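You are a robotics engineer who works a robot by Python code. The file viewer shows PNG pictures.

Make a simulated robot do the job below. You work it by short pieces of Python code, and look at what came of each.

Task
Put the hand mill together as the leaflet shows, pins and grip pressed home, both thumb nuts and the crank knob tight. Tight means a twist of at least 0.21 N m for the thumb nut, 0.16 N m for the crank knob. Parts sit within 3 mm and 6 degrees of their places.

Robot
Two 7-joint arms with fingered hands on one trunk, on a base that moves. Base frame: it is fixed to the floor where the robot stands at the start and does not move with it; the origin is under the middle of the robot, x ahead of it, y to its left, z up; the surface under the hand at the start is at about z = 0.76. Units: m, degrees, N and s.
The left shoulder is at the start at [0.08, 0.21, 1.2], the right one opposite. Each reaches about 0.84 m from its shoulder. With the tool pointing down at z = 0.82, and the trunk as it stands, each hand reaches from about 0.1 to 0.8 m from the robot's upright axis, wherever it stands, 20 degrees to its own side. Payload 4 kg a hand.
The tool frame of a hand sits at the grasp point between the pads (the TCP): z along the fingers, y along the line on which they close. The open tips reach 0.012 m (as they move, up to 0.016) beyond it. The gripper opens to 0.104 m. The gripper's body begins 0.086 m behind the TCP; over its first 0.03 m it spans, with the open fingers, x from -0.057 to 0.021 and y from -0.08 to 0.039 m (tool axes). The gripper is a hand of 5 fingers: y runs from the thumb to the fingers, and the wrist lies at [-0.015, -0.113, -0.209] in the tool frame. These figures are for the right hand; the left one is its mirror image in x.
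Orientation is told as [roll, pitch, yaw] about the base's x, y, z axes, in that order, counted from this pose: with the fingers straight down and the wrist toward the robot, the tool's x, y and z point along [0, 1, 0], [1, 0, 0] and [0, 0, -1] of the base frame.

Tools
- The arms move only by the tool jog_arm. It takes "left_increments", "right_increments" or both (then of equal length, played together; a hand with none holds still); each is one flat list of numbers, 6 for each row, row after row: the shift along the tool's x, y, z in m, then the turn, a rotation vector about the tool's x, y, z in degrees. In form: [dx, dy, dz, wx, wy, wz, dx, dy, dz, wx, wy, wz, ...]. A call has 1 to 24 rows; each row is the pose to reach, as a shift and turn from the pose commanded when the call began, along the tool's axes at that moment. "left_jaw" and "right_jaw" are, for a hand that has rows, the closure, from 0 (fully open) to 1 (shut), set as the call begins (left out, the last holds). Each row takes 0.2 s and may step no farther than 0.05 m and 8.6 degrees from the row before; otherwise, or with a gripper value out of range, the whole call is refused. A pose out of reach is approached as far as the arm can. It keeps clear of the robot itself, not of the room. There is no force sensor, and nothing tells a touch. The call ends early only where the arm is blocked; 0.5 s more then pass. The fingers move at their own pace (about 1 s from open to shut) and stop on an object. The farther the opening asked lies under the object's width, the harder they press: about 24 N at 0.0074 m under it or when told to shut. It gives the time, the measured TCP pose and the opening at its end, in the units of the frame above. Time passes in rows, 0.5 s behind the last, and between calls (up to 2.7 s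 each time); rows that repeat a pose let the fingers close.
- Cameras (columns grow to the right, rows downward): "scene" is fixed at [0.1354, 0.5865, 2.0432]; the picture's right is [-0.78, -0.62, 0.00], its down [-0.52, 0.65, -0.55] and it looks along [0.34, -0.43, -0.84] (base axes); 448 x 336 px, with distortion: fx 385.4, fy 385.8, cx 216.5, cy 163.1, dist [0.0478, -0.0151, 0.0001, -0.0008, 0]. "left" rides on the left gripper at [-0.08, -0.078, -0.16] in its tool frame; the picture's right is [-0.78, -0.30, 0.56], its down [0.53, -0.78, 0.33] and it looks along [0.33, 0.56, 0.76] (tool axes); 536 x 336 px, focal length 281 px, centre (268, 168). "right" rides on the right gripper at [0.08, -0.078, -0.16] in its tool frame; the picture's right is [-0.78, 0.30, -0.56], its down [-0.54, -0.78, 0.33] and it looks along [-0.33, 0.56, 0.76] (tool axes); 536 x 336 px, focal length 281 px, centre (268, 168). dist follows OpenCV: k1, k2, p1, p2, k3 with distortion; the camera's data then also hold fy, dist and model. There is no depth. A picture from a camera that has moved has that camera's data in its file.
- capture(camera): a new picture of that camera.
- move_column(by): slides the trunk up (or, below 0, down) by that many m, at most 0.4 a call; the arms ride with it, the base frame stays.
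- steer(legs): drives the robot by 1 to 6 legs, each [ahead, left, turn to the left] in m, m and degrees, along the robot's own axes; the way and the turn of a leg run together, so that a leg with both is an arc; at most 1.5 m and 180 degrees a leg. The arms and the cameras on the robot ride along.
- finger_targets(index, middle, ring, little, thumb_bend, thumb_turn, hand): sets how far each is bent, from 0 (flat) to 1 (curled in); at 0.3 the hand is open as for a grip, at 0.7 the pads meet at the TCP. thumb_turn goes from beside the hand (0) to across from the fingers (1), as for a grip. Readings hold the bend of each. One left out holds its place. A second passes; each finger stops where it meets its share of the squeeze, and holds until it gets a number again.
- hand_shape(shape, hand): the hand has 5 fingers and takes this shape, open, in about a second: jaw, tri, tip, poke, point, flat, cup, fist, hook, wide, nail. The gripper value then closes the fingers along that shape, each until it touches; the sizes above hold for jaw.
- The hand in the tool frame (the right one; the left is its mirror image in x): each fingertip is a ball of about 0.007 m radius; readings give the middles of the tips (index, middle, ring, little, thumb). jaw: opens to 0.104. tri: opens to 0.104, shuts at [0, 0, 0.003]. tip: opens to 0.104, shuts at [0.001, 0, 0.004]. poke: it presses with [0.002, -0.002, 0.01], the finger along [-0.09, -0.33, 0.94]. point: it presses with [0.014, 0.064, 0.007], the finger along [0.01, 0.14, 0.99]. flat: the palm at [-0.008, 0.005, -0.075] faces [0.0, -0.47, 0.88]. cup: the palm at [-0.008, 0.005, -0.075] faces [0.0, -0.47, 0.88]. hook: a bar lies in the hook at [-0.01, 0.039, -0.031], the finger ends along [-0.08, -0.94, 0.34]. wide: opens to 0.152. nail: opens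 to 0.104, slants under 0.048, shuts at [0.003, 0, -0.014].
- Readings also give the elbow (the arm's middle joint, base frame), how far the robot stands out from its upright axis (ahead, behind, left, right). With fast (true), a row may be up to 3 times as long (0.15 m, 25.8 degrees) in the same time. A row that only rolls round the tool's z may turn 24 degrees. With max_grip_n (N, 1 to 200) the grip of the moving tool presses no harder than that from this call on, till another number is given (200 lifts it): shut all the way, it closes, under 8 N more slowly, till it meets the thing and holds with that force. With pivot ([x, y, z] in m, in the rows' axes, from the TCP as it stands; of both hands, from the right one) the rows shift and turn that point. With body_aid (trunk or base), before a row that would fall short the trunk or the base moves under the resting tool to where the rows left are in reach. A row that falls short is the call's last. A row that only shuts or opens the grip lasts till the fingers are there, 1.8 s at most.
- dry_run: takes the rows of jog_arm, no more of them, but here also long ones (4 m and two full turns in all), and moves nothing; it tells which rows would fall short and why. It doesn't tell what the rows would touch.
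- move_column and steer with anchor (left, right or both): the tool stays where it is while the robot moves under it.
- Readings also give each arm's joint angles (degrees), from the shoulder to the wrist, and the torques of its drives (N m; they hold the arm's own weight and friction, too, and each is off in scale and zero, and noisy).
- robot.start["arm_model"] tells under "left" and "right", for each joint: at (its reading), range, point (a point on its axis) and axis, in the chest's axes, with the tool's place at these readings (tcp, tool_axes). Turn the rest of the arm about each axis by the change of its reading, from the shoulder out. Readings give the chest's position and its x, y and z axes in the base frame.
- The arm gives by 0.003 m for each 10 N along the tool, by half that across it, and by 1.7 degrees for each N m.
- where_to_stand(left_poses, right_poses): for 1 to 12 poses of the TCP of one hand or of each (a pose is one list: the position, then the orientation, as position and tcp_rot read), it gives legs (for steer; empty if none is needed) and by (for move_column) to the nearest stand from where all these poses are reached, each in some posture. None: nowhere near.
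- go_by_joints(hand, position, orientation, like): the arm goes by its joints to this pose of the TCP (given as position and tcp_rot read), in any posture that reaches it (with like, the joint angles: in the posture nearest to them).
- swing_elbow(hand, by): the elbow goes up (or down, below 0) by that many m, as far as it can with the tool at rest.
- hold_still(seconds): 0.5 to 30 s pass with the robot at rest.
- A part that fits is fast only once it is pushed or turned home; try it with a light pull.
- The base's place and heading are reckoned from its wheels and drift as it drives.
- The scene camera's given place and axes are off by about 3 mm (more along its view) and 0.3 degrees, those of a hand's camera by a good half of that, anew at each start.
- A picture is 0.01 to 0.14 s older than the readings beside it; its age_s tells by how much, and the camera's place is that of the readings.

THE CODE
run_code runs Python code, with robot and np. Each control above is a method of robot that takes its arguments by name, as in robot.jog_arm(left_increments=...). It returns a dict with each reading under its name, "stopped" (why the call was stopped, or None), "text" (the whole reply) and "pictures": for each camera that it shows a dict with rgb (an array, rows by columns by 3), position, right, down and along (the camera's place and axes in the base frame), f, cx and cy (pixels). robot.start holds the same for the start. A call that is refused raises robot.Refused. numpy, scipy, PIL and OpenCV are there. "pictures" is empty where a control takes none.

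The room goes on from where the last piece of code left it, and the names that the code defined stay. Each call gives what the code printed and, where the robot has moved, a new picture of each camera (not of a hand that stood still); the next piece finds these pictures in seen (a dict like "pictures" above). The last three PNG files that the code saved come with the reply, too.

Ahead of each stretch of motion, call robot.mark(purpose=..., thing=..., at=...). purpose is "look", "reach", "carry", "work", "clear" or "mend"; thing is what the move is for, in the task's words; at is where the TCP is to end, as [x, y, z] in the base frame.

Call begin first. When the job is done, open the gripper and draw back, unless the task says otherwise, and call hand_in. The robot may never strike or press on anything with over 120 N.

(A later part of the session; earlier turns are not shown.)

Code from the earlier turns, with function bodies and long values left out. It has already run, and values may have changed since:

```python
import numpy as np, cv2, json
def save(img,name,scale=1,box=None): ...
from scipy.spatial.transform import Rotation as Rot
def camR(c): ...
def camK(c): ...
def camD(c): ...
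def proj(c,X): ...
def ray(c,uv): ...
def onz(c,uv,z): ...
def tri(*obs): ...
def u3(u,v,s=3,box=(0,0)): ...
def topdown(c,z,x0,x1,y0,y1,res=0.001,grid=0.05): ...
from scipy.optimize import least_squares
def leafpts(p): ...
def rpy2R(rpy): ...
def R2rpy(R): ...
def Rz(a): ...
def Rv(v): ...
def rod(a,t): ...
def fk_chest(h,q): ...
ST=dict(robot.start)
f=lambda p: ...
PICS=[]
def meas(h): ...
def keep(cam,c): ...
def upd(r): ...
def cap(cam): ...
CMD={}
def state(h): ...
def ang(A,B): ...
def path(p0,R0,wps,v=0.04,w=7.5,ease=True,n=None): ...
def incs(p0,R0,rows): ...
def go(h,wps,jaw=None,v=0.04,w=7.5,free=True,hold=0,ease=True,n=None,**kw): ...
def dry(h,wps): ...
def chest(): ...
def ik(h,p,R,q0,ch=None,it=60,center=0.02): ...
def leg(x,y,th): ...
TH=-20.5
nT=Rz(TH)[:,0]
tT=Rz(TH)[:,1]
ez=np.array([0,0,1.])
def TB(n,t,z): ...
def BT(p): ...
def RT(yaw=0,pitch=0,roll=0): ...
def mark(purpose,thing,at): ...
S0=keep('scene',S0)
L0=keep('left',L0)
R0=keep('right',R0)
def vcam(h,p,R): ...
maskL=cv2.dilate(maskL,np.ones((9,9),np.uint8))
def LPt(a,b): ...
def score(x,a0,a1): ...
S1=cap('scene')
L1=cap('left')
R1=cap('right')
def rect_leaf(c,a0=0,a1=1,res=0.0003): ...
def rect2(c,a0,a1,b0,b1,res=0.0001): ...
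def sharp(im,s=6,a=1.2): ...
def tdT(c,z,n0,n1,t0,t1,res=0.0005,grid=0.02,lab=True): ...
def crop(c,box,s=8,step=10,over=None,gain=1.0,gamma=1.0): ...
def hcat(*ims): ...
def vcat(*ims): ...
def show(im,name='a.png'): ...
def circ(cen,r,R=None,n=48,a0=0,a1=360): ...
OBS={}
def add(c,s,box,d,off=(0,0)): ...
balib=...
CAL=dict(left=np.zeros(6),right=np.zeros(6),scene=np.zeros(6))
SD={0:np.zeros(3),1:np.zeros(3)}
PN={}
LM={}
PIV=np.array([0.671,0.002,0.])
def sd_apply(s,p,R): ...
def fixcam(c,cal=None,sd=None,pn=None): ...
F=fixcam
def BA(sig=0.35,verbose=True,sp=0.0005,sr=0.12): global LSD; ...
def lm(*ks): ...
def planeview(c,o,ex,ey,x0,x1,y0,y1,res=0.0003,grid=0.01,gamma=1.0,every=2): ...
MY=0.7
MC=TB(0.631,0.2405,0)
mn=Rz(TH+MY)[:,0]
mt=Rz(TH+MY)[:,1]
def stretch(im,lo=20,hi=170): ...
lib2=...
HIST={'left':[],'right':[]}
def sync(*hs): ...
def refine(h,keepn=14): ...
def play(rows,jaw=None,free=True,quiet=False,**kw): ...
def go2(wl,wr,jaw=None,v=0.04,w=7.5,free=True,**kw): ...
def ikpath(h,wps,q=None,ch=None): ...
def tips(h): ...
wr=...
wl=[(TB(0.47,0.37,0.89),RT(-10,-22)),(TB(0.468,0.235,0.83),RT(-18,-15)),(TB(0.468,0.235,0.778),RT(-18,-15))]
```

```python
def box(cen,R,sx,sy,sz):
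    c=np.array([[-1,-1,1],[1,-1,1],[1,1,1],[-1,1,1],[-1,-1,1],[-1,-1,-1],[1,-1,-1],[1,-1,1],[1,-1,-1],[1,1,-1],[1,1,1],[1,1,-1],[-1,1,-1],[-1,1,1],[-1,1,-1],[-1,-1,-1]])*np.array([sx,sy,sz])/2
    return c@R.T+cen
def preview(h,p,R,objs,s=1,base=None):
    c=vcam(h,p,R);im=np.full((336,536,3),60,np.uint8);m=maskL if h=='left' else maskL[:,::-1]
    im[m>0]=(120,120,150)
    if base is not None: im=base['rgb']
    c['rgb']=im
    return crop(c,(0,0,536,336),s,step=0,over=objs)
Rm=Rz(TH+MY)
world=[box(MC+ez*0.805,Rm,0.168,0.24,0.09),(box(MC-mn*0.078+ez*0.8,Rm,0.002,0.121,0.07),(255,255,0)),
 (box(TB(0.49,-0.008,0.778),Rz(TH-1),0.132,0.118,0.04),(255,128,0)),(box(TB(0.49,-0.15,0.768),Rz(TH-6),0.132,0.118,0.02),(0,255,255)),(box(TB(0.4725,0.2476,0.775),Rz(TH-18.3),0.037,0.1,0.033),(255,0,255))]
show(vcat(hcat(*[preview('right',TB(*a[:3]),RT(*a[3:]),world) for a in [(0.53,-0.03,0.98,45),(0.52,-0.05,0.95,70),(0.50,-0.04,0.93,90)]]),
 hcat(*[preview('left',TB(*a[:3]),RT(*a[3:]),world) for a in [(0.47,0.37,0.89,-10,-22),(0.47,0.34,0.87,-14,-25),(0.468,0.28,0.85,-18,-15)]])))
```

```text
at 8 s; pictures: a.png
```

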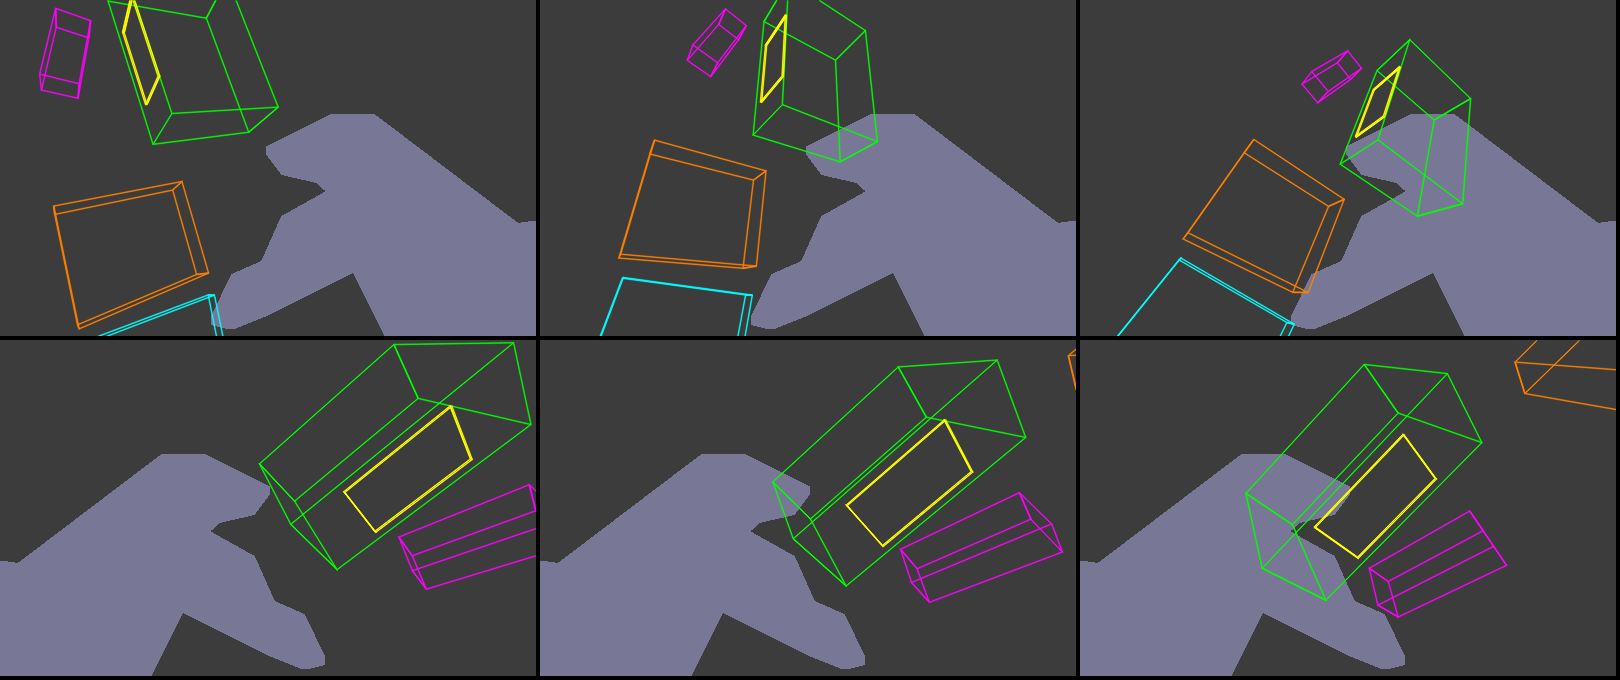

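```python
mark('reach','block in front of the drawer bay, flour drawer',TB(0.46,0.33,0.87))
go2([(TB(0.54,0.48,0.94),RT(-5,-24,-2)),(TB(0.46,0.33,0.87),RT(-14,-22))],[(TB(0.51,-0.07,0.95),RT(72))],jaw={'left':0.4})
L2=cap('left');R2=cap('right');state('left');state('right')
show(crop(L2,(200,0,536,336),4,20,gamma=0.7),'a.png');show(crop(R2,(0,0,330,336),4,20),'b.png')
```

```text
left T [0.4574 0.3301 0.8686] w 0.064 err mm [-2.6  0.1 -1.4] deg [0.3 0.1 0. ] t 11.3
right T [ 0.5101 -0.0701  0.9499] w 0.1033 err mm [ 0.1 -0.1 -0.1] deg [0.3 0.1 0.1] t 11.3
pic 9 left
pic 10 right
left t 11.3 pos [0.544  0.149  0.8686] rpy [0.3, -21.8, -34.6] w 0.064 q [92.7, 27.2, -123.9, 119.5, -5.8, -49.8, 32.8] bend [0.46, 0.46, 0.46, 0.46, 0.45, 0.99]
right t 11.3 pos [ 0.4532 -0.2443  0.9499] rpy [0.2, -0.2, 51.6] w 0.1033 q [55.5, 57.6, -51.1, 76.8, 81.1, -98.1, -61.6] bend [0.3, 0.3, 0.3, 0.3, 0.3, 0.97]
at 11 s; pictures: scene, right, left, a.png, b.png
```

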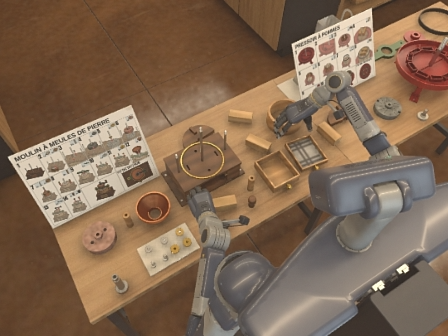

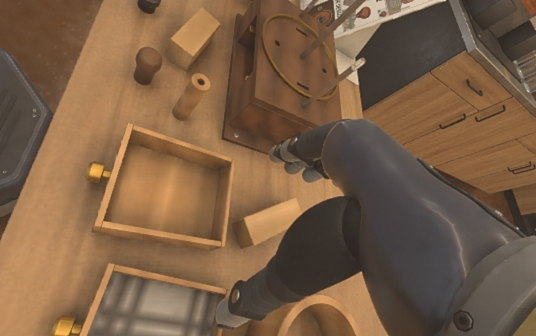

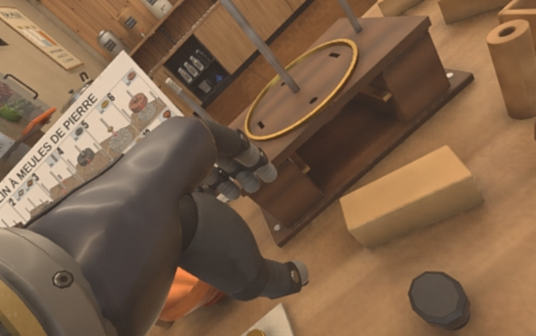

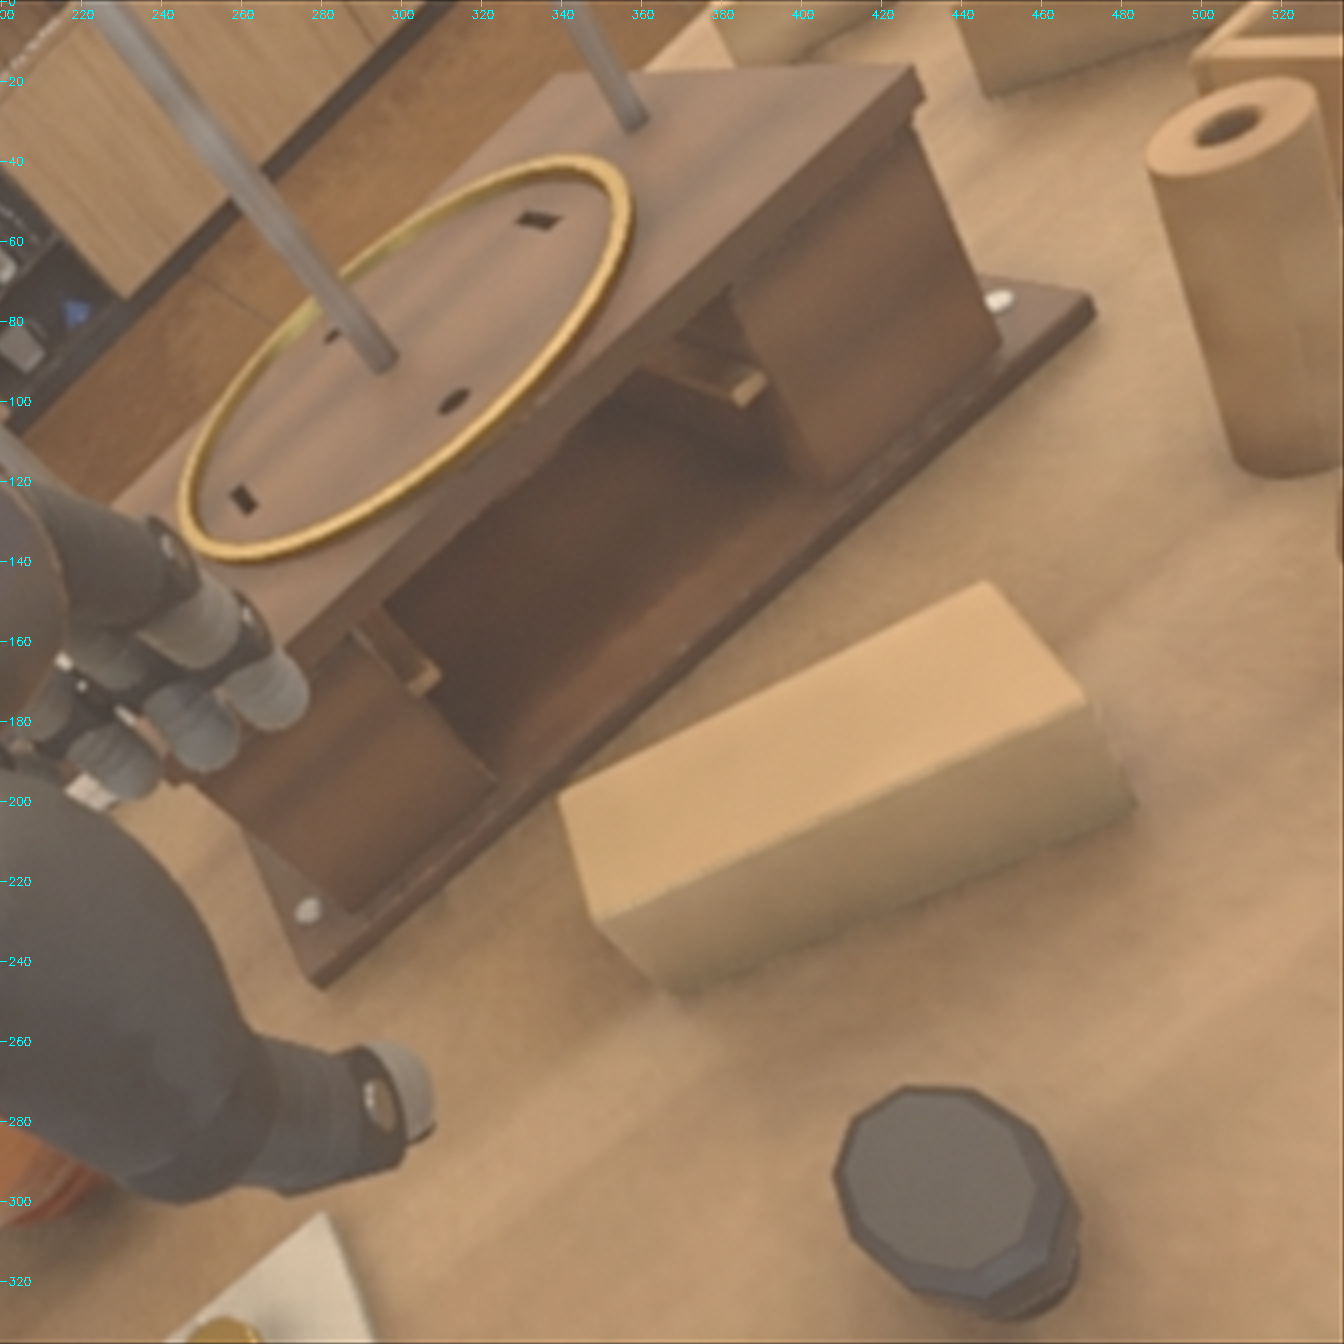

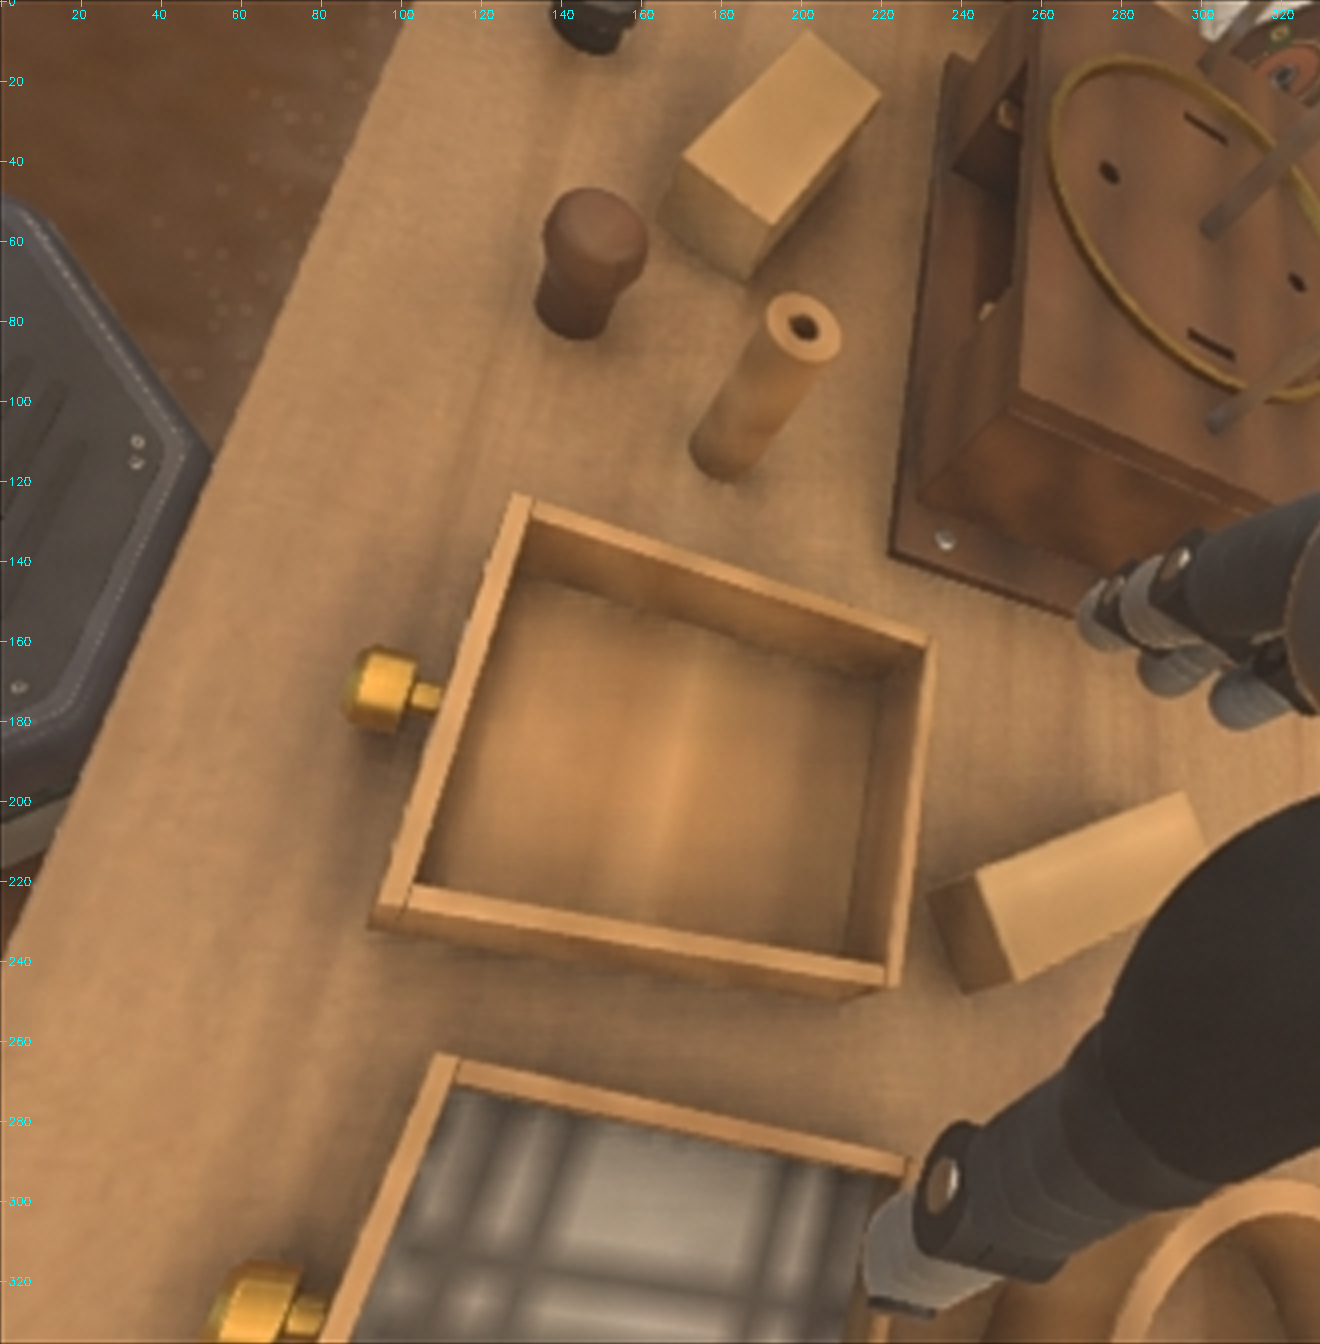

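```python
add(L2,4,(200,0),dict(hN=(454,402),sL=(243,499),sR=(539,220),scLN=(307,909),scRN=(998,300),dRN=(913,65),dRF=(556,73),blk1=(557,795),blk2=(987,580),blk3=(1087,700),blk4=(596,921),postR=(1228,126),m2=(324,1211),
   bLN=(321,990),bRN=(1098,313),knobT=(945,1180),blk3b=(1137,800)))
add(R2,4,(0,0),dict(hN=(1109,172),hF=(1297,282),sL=(1205,128),sR=(1211,344),scRN=(945,539),blk1=(881,95),blk2=(771,222),blk3=(683,156),blk4=(811,31),postR=(803,327),dRN=(1020,390),
   fd1=(935,638),fd2=(898,986),fd3=(376,903),fd4=(514,492),sv4=(437,1052),bRN=(887,552),bLN=(947,56)))
add(S1,8,(155,115),dict(sv1=(1040,232),sv2=(1240,160),sv3=(1384,355),sv4=(1179,437),knobT=(559,868)))
add(L0,6,(370,0),dict(knobT=(585,1305)))
BA();lm()
```

```text
big 2 bLN [-0.1  0.9]
 big 2 blk2 [-1.1 -1.1]
 big 4 blk4 [ 0.4 -0.9]
 big 10 blk2 [0.2 1. ]
 big 10 blk4 [-1.4  0.1]
rms px 0.24273351094892898 prior rms 0.38526171481645377
left [ 0.1  1.2 -2.2] [-0.09  0.08  0.23] +- [1.1 1.1 1. ] [0.12 0.1  0.1 ]
right [-0.4 -0.6  0.6] [-0.07 -0.04  0.01] +- [1.  1.  1.1] [0.11 0.12 0.11]
scene [0.  0.8 3. ] [-0.09 -0.08  0.07] +- [2.5 2.6 2.9] [0.11 0.11 0.13]
stand 0 [0.0002 0.0024 0.2315]
bLN [0.5427 0.3796 0.7604] [1.1 1.1 1.6]
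bRF [0.7133 0.1037 0.7681] [ 4.2  2.7 11.4]
bRN [0.5461 0.1016 0.7593] [0.8 0.9 1.5]
blk1 [0.5047 0.2896 0.7938] [0.9 1.  1.4]
blk2 [0.4727 0.1957 0.7935] [0.8 0.9 1.4]
blk3 [0.4378 0.208  0.7937] [0.9 0.9 1.4]
blk4 [0.4702 0.3013 0.7926] [1.  1.  1.4]
bw [0.4538 0.4342 0.776 ] [1.3 1.2 3.2]
dLF [0.7108 0.3625 0.8505] [1.3 1.2 2. ]
dRF [0.7122 0.1233 0.8526] [1.  1.1 1.6]
dRN [0.5482 0.1205 0.8507] [0.8 0.9 1.3]
fd1 [0.5541 0.0539 0.7934] [0.8 0.9 1.7]
fd2 [ 0.5518 -0.0631  0.7956] [0.9 0.9 1.9]
fd3 [ 0.4154 -0.0615  0.7958] [0.9 1.  2.7]
fd4 [0.4181 0.0561 0.7969] [0.9 1.2 2. ]
hF [0.6789 0.2422 0.8516] [1.  1.  1.5]
hN [0.5797 0.2408 0.8517] [0.8 0.9 1.3]
knobT [0.3961 0.2836 0.782 ] [1.3 1.1 2.8]
m1 [0.4777 0.5877 0.7672] [1.7 1.6 3.2]
m2 [0.481  0.4003 0.762 ] [1.2 1.2 1.7]
m3 [0.3724 0.3984 0.7612] [1.2 1.2 3. ]
m4 [0.3689 0.5876 0.7632] [1.5 1.6 2.9]
nut1 [0.4064 0.4775 0.7756] [1.3 1.3 3. ]
nut2 [0.4067 0.4297 0.7772] [1.3 1.2 3. ]
postL [0.5757 0.5712 0.8366] [2.1 1.5 3.3]
postR [0.4791 0.1202 0.8367] [0.8 0.9 1.3]
run0 [0.5775 0.6811 0.8009] [2.2 1.8 3.1]
run1 [0.5888 0.6549 0.7873] [2.3 1.7 3.3]
run2 [0.5668 0.7086 0.7869] [2.2 1.8 3.1]
sL [0.6285 0.301  0.8519] [0.9 1.  1.4]
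sR [0.6296 0.1819 0.8517] [0.8 0.9 1.4]
scLF [0.6893 0.3724 0.7742] [2.6 1.6 4.4]
scLN [0.5626 0.3698 0.7686] [1.2 1.1 1.7]
scRN [0.5653 0.1112 0.7684] [0.8 0.9 1.5]
spT [0.6293 0.2407 1.0432] [1.  0.9 1.4]
stL [0.6285 0.3392 0.9616] [1.1 1.  1.5]
stR [0.6298 0.1431 0.9634] [1.3 1.  3.1]
sv4 [ 0.4381 -0.0918  0.7786] [0.9 0.9 3. ]
w1 [0.452  0.5545 0.7741] [1.6 1.5 3.1]
w2 [0.4538 0.4952 0.772 ] [1.5 1.3 3.2]
at 11 s; pictures: none, as the robot has not moved
```

```python
MC=(LM['hN']+LM['hF']+LM['sL']+LM['sR'])/4;ZD=MC[2];MC=MC*[1,1,0]
d=BT(LM['hF']-LM['hN']);e=BT(LM['sL']-LM['sR']);g=BT(LM['stL']-LM['stR']);b=BT(LM['bLN']-LM['bRN'])
print(BT(MC),ZD,np.degrees(np.arctan2(d[1],d[0])),[np.degrees(np.arctan2(-x[0],x[1])) for x in (e,g,b)])
MY=0.65;Rm=Rz(TH+MY);mn,mt=Rm[:,0],Rm[:,1]
def M(a,b,z): return MC+mn*a+mt*b+ez*z
def BM(p): return np.array([(p-MC)@mn,(p-MC)@mt,p[2]])
for k in ('bLN','bRN','dRN','dRF','dLF','spT','stL','stR','hN','hF'): print(k,BM(LM[k]))
for nm,uv in dict(cabR=(1003,344),bayR=(830,490),bayL=(497,787),cabL=(350,914)).items():
    print(nm,[BM(onz(F(L2),u3(*uv,4,(200,0)),z)) for z in (0.765,0.766)])
print('bayL',BM(tri((F(L2),u3(497,787,4,(200,0))),(F(R2),u3(953,169,4)))[0]),'cabR',BM(tri((F(L2),u3(1003,344,4,(200,0))),(F(R2),u3(918,494,4)))[0]))
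show(stretch(planeview(F(L2),MC-mn*0.078,-mt,ez,-0.15,0.15,0.745,0.865,0.0002,0.005,every=4),15,140),'a.png')
show(planeview(F(R2),ez*0.7955,-tT,nT,-0.07,0.22,0.37,0.58,0.0002),'b.png')
```

```text
[0.6292 0.2415 0.    ] 0.8517089566445621 0.7909052428015652 [np.float64(0.5478737792083933), np.float64(0.3813251916325897), np.float64(0.710764518320938)]
bLN [-0.0849  0.139   0.7604]
bRN [-0.0846 -0.139   0.7593]
dRN [-0.0823 -0.1201  0.8507]
dRF [ 0.0816 -0.1191  0.8526]
dLF [0.0829 0.1201 0.8505]
spT [ 0.0001 -0.0007  1.0432]
stL [0.0004 0.0977 0.9616]
stR [-0.0005 -0.0984  0.9634]
hN [-0.0495 -0.0001  0.8517]
hF [0.0497 0.0002 0.8516]
cabR [array([-0.0762, -0.119 ,  0.765 ]), array([-0.0773, -0.1182,  0.766 ])]
bayR [array([-0.0744, -0.0617,  0.765 ]), array([-0.0755, -0.0612,  0.766 ])]
bayL [array([-0.0759,  0.0612,  0.765 ]), array([-0.077 ,  0.0612,  0.766 ])]
cabL [array([-0.0752,  0.1185,  0.765 ]), array([-0.0763,  0.1181,  0.766 ])]
bayL [-0.0784  0.0612  0.7677] cabR [-0.0799 -0.1158  0.7694]
at 11 s; pictures: a.png, b.png
```

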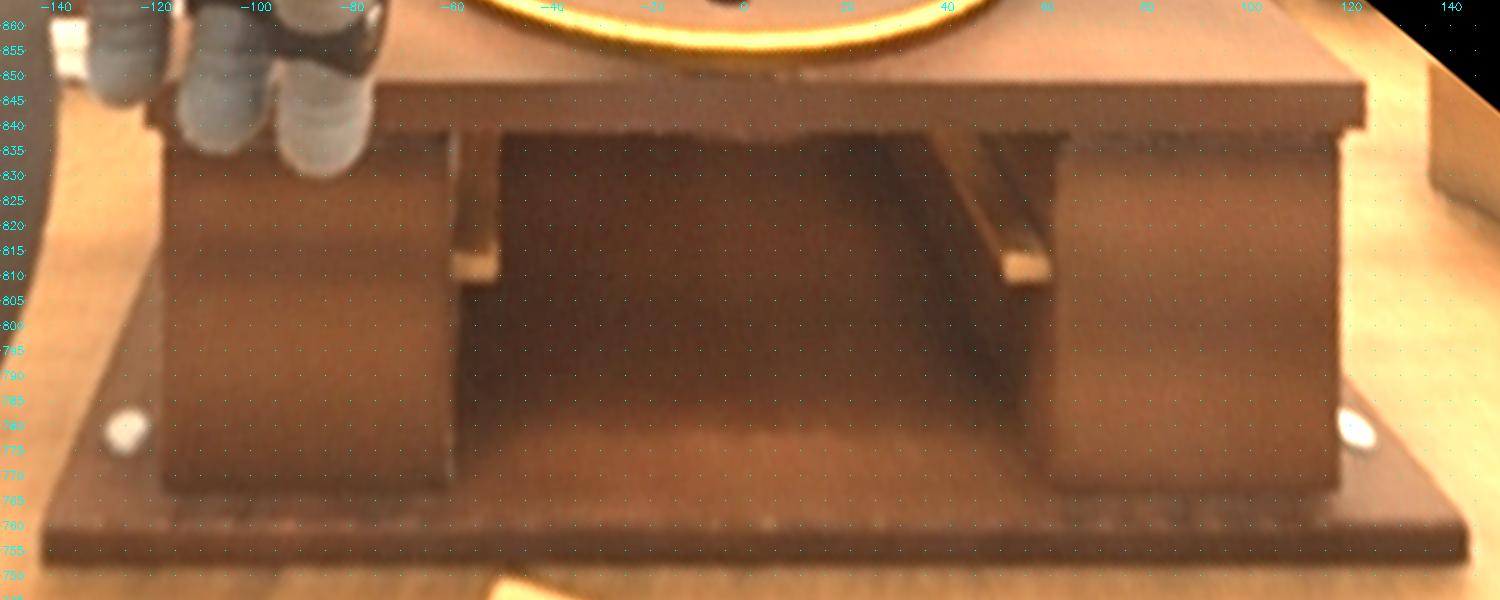

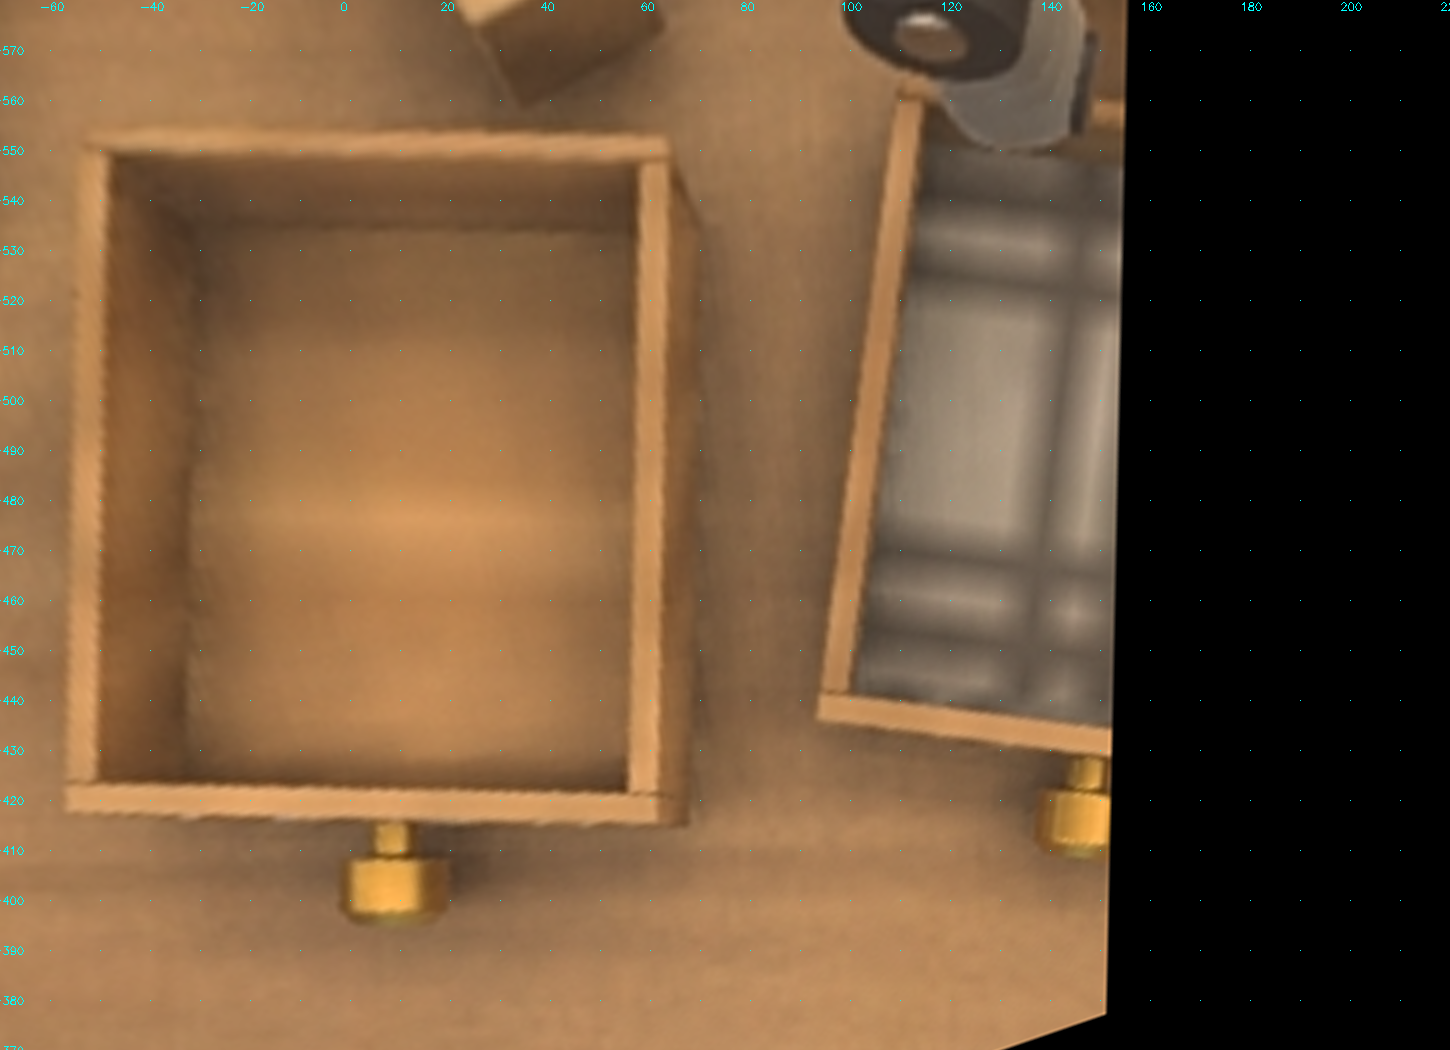

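```python
print('railR',BM(tri((F(L2),u3(749,388,4,(200,0))),(F(L0),u3(841,677,6,(370,0))))[0]),'railL',BM(tri((F(L2),u3(424,679,4,(200,0))),(F(R2),u3(1008,116,4)))[0]))
blkc=(LM['blk1']+LM['blk2']+LM['blk3']+LM['blk4'])/4
Rb=RT(-18.8,-10);BLK=blkc*[1,1,0]-Rb[:,0]*0.012+ez*0.781
mark('reach','block in front of the drawer bay',BLK)
go('left',[(BLK+ez*0.045-nT*0.006,RT(-18.8,-13)),(BLK,Rb,0.025)])
go('left',[(BLK,Rb)],jaw=1,free=False,max_grip_n=12)
state('left');print(tips('left'))
pobs=TB(0.47,0.46,0.90);Robs=RT(-25,-20)
mark('carry','block in front of the drawer bay',pobs)
go('left',[(BLK+ez*0.05,Rb,0.025),(TB(0.465,0.34,0.88),RT(-22,-15)),(pobs,Robs)])
state('left');L3=cap('left')
```

```text
railR [-0.0773 -0.055   0.8112] railL [-0.0743  0.0552  0.8101]
left T [0.469  0.2375 0.7808] w 0.064 err mm [ 1.6  0.2 -0.2] deg [ 0.2 -0.2  0. ] t 13.6
left T [0.4654 0.2371 0.7814] w 0.0533 err mm [-2.  -0.2  0.4] deg [ 0.2 -0.2  0. ] t 14.2
left t 14.2 pos [0.519  0.0591 0.7814] rpy [0.2, -10.1, -39.3] w 0.0533 q [73.1, -3.6, -99.0, 98.8, -9.5, -52.4, 7.6] bend [0.5, 0.51, 0.51, 0.51, 0.47, 1.0]
[[0.4945 0.22   0.7826]
 [0.4985 0.2376 0.7827]
 [0.5042 0.2529 0.7869]
 [0.5089 0.2667 0.7991]
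 [0.4339 0.2482 0.7726]]
left T [0.4686 0.4599 0.8998] w 0.029 err mm [-1.4 -0.1 -0.2] deg [-0.   0.1 -0. ] t 17.7
left t 17.7 pos [0.6    0.2667 0.8998] rpy [-0.1, -19.9, -45.5] w 0.029 q [101.2, 31.1, -93.0, 114.4, 54.5, -56.0, -24.3] bend [0.59, 0.59, 0.6, 0.64, 0.56, 1.0]
pic 11 left
at 18 s; pictures: scene, left
```

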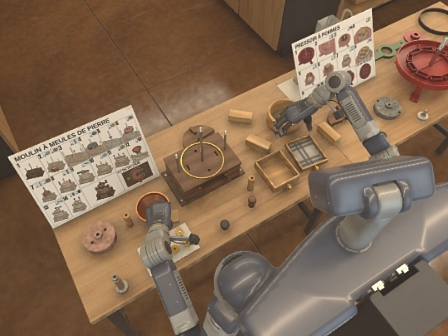

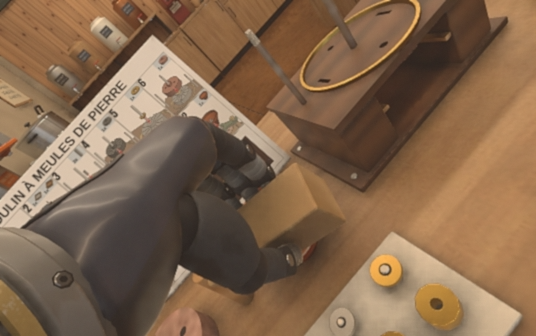

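```python
p,R=meas('left');print(np.array(ST['left_fingertips']))
Rblk=R@Rb.T@Rz(TH-18.8);cblk=p+R@Rb.T@(blkc-ez*0.0168-BLK)
show(hcat(crop(F(L3),(170,110,400,320),4,over=[box(cblk,Rblk,0.0368,0.099,0.0335)]+[(p+R@np.array(x),(255,0,0)) for x in ST['left_fingertips']]),crop(F(L3),(170,110,400,320),4)),'a.png')
show(crop(F(L3),(300,220,536,336),6),'b.png')
```

```text
[[-0.0058  0.021   0.0041]
 [ 0.0107  0.0209  0.0038]
 [ 0.0272  0.0207  0.0003]
 [ 0.0427  0.018  -0.0119]
 [-0.0009 -0.0273  0.0033]]
at 18 s; pictures: a.png, b.png
```

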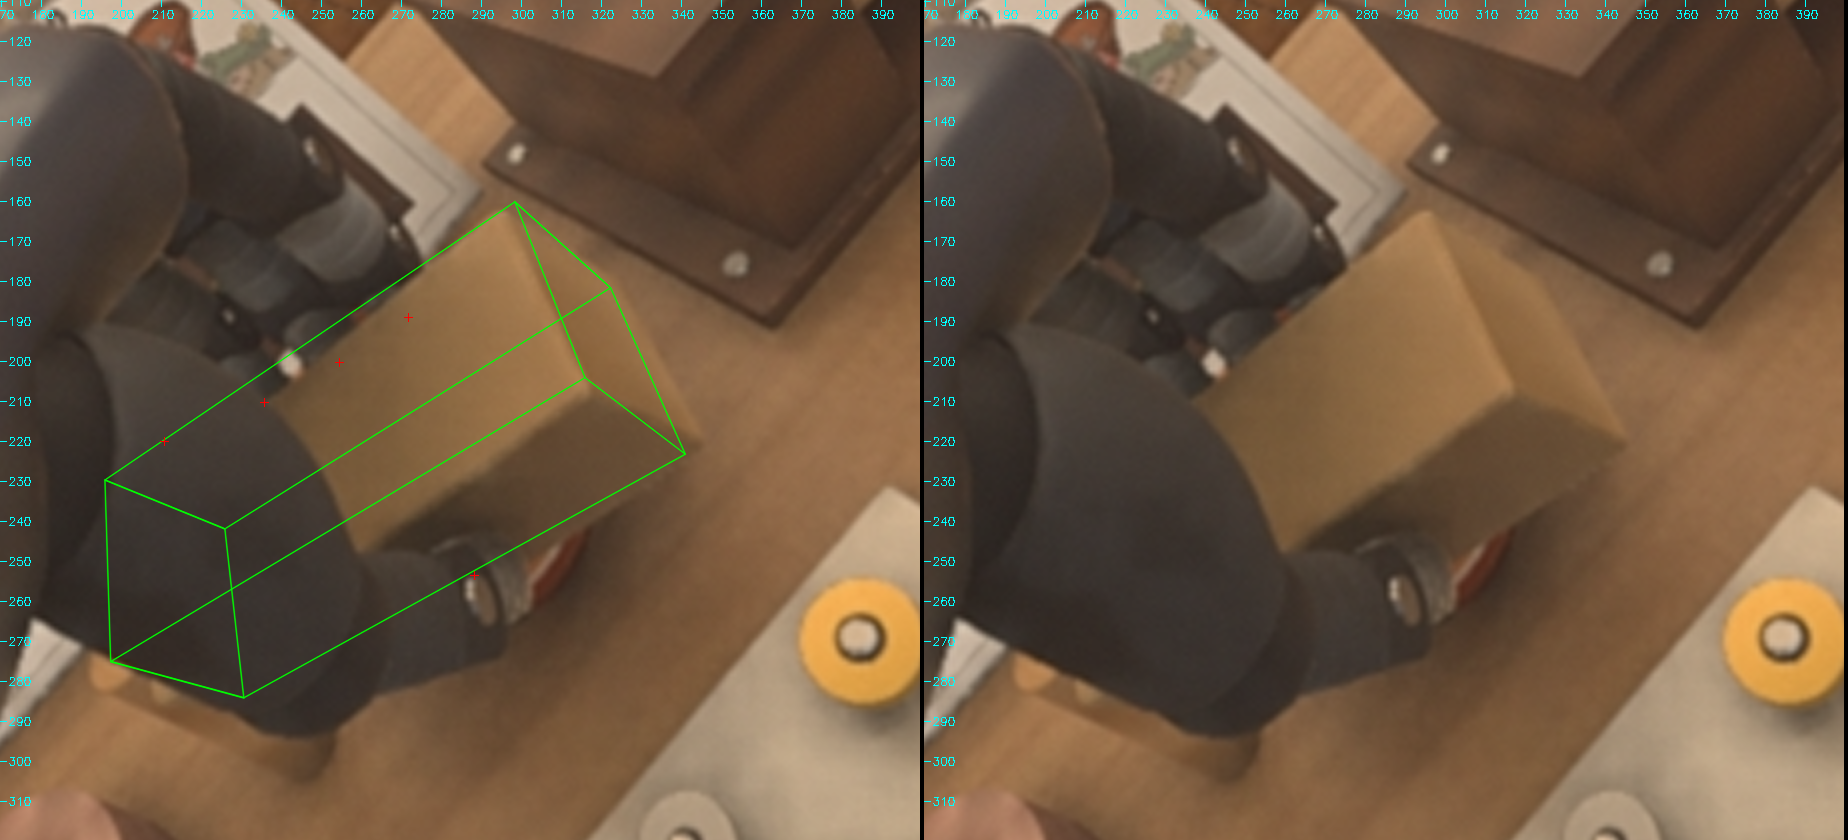

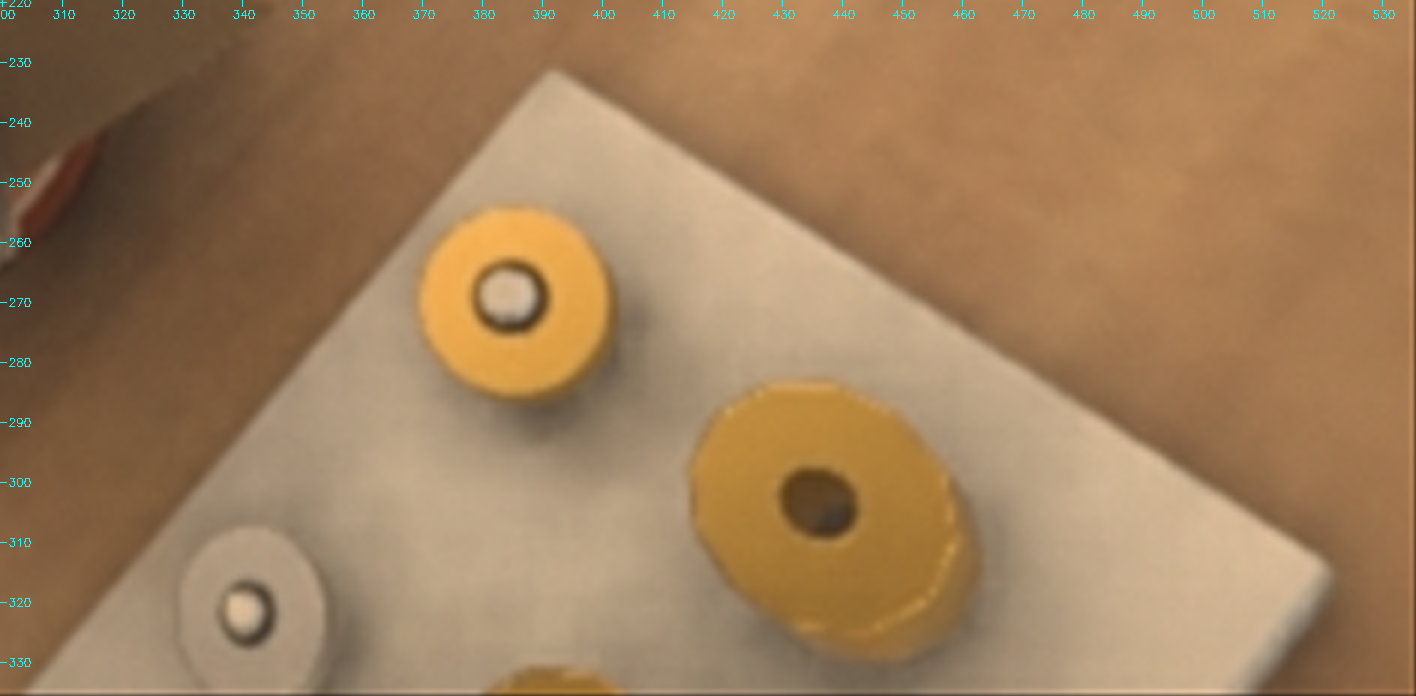

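```python
def grip(h,jaw,n=1,**kw):
    r=upd(robot.jog_arm(**{h+'_increments':[0.]*6*n,h+'_jaw':float(jaw)},**kw))
    p,R=meas(h);print(h,'grip w',ST[h+'_width'],'bend',ST[h+'_bend'],'err',(BT(p-CMD[h][0])*1000).round(1),'t',ST['t']);print(np.array(ST[h+'_fingertips']));return r
FDy=-1.15;Rfd=Rz(TH+FDy);FDfront=TB(0.4168,-0.003,0)
Rg=RT(90+FDy);pg=FDfront+Rfd[:,0]*0.045+ez*0.781
mark('reach','flour drawer',pg)
upd(robot.hand_shape(shape='wide',hand='right'));print(np.array(ST['right_fingertips']),ST['right_width'])
go('right',[(pg+ez*0.075+nT*0.01-tT*0.012,RT(86)),(pg+ez*0.035,Rg,0.03)],jaw=0.1)
print(np.array(ST['right_fingertips']),ST['right_bend']);print(tips('right'))
R3=cap('right');show(crop(F(R3),(0,0,536,336),3,20,over=[box(FDfront+Rfd[:,0]*0.0685+ez*0.7777,Rfd,0.137,0.1175,0.0355)]))
```

```text
[[ 0.0055  0.0823 -0.0131]
 [-0.0117  0.082  -0.0129]
 [-0.0286  0.0822 -0.016 ]
 [-0.0447  0.0733 -0.0343]
 [ 0.0014 -0.083  -0.0147]] 0.1499
right T [ 0.4602 -0.0036  0.8179] w 0.137 err mm [-1.6  0.3  1.9] deg [-0.1  0.2 -0.2] t 20.2
[[ 0.006   0.0748 -0.0088]
 [-0.011   0.0761 -0.0069]
 [-0.0281  0.0756 -0.0098]
 [-0.0423  0.0705 -0.0288]
 [ 0.0006 -0.0761 -0.0079]] [0.2, 0.21, 0.19, 0.12, 0.0, 1.0]
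[[ 0.4559  0.0714  0.8266]
 [ 0.4729  0.0723  0.8246]
 [ 0.49    0.0714  0.8275]
 [ 0.5042  0.066   0.8464]
 [ 0.4579 -0.0796  0.8259]]
pic 12 right
at 20 s; pictures: scene, right, a.png
```

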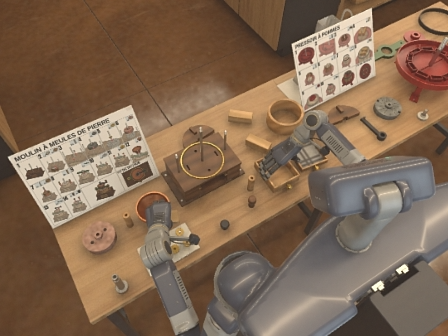

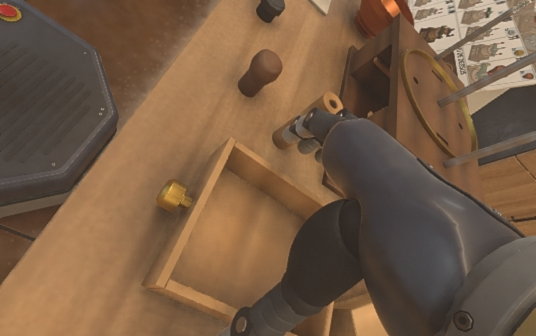

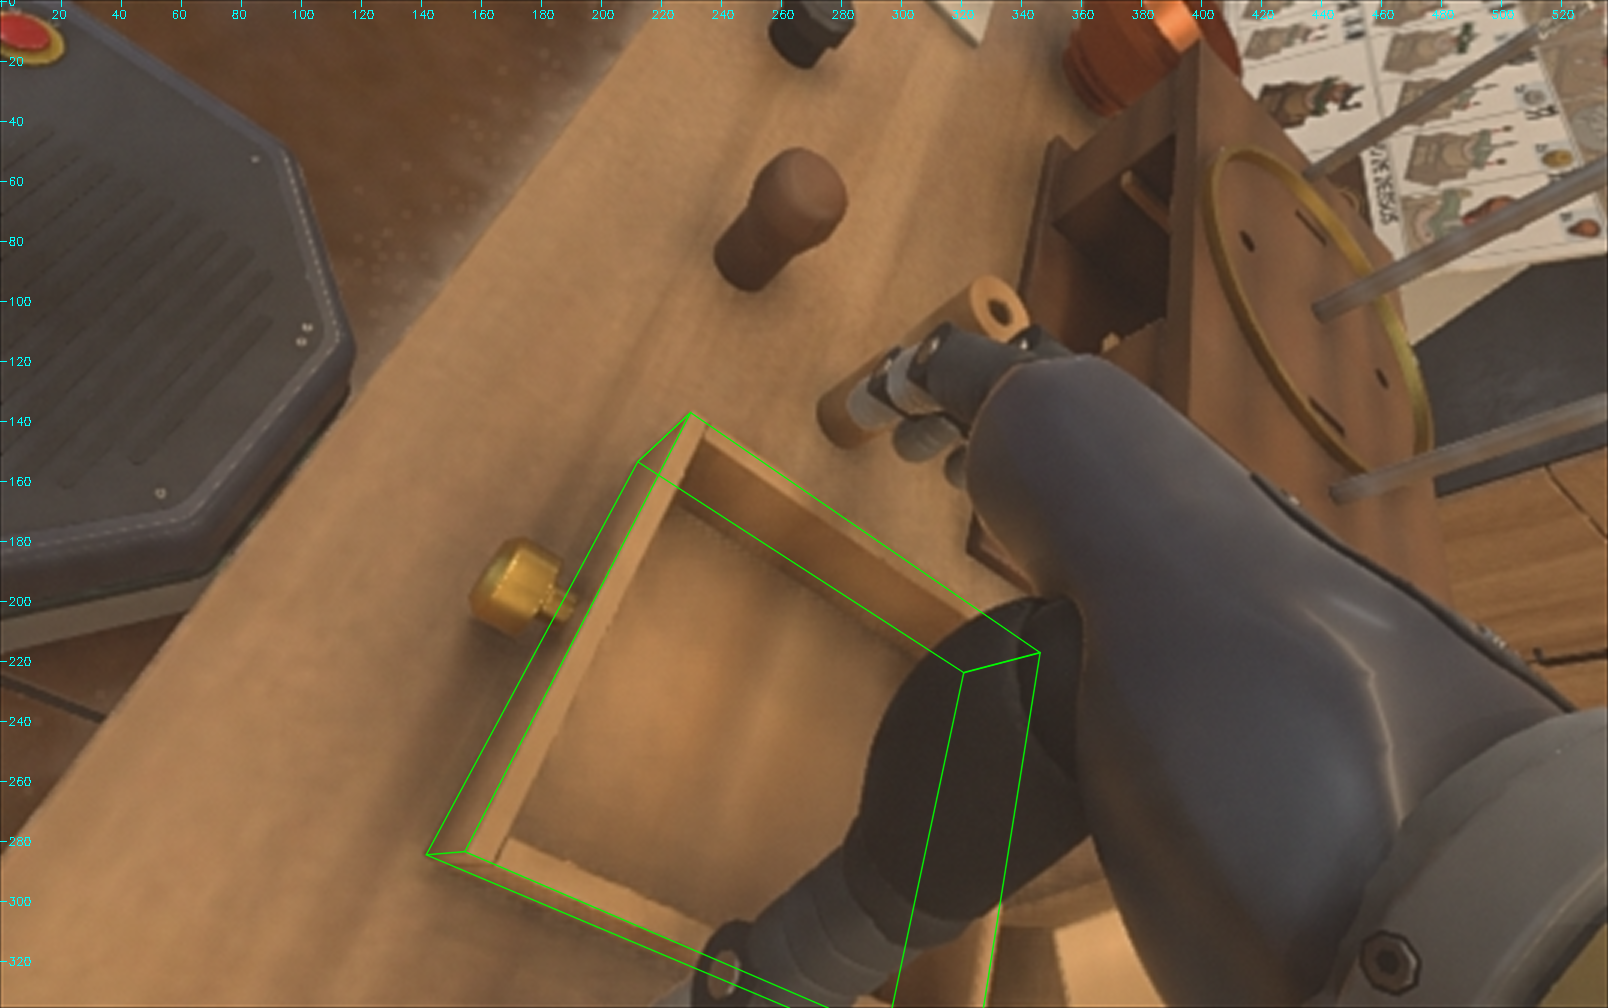

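```python
pg=FDfront+Rfd[:,0]*0.045+ez*0.7835
go('right',[(pg,Rg)],v=0.02)
grip('right',1,max_grip_n=20)
pG,RG=meas('right')
mark('carry','flour drawer',M(-0.148,0,0.793))
go('right',[(pg+ez*0.03,Rg,0.015),(pg+ez*0.085+tT*0.01,Rg)])
print(np.array(ST['right_fingertips']))
R4=cap('right')
def held(h,pG,RG,X):
    p,R=meas(h);return (np.asarray(X)-pG)@RG@R.T+p
FDbox=box(FDfront+Rfd[:,0]*0.0685+ez*0.7777,Rfd,0.137,0.1175,0.0355)
show(crop(F(R4),(100,60,420,336),4,20,over=[held('right',pG,RG,FDbox)]))
```

```text
right T [ 0.4621 -0.004   0.7847] w 0.1371 err mm [ 0.3 -0.1  1.2] deg [-0.2 -0.1  0.3] t 20.9
right grip w 0.1242 bend [0.26, 0.29, 0.29, 0.32, 0.0, 1.0] err [-1.   1.7  1.5] t 22.0
[[ 0.0059  0.066  -0.0022]
 [-0.0113  0.0609  0.0033]
 [-0.0273  0.0618 -0.0016]
 [-0.0425  0.0568 -0.0185]
 [-0.0002 -0.0752 -0.0086]]
right T [0.461  0.0053 0.8693] w 0.1139 err mm [-0.7 -0.8  0.8] deg [-0.  -0.2 -0.1] t 23.7
[[ 0.0067  0.0631 -0.0007]
 [-0.0115  0.0612  0.0034]
 [-0.0273  0.0618 -0.0016]
 [-0.0431  0.0571 -0.0184]
 [ 0.0002 -0.0667 -0.0024]]
pic 13 right
at 24 s; pictures: scene, right, a.png
```

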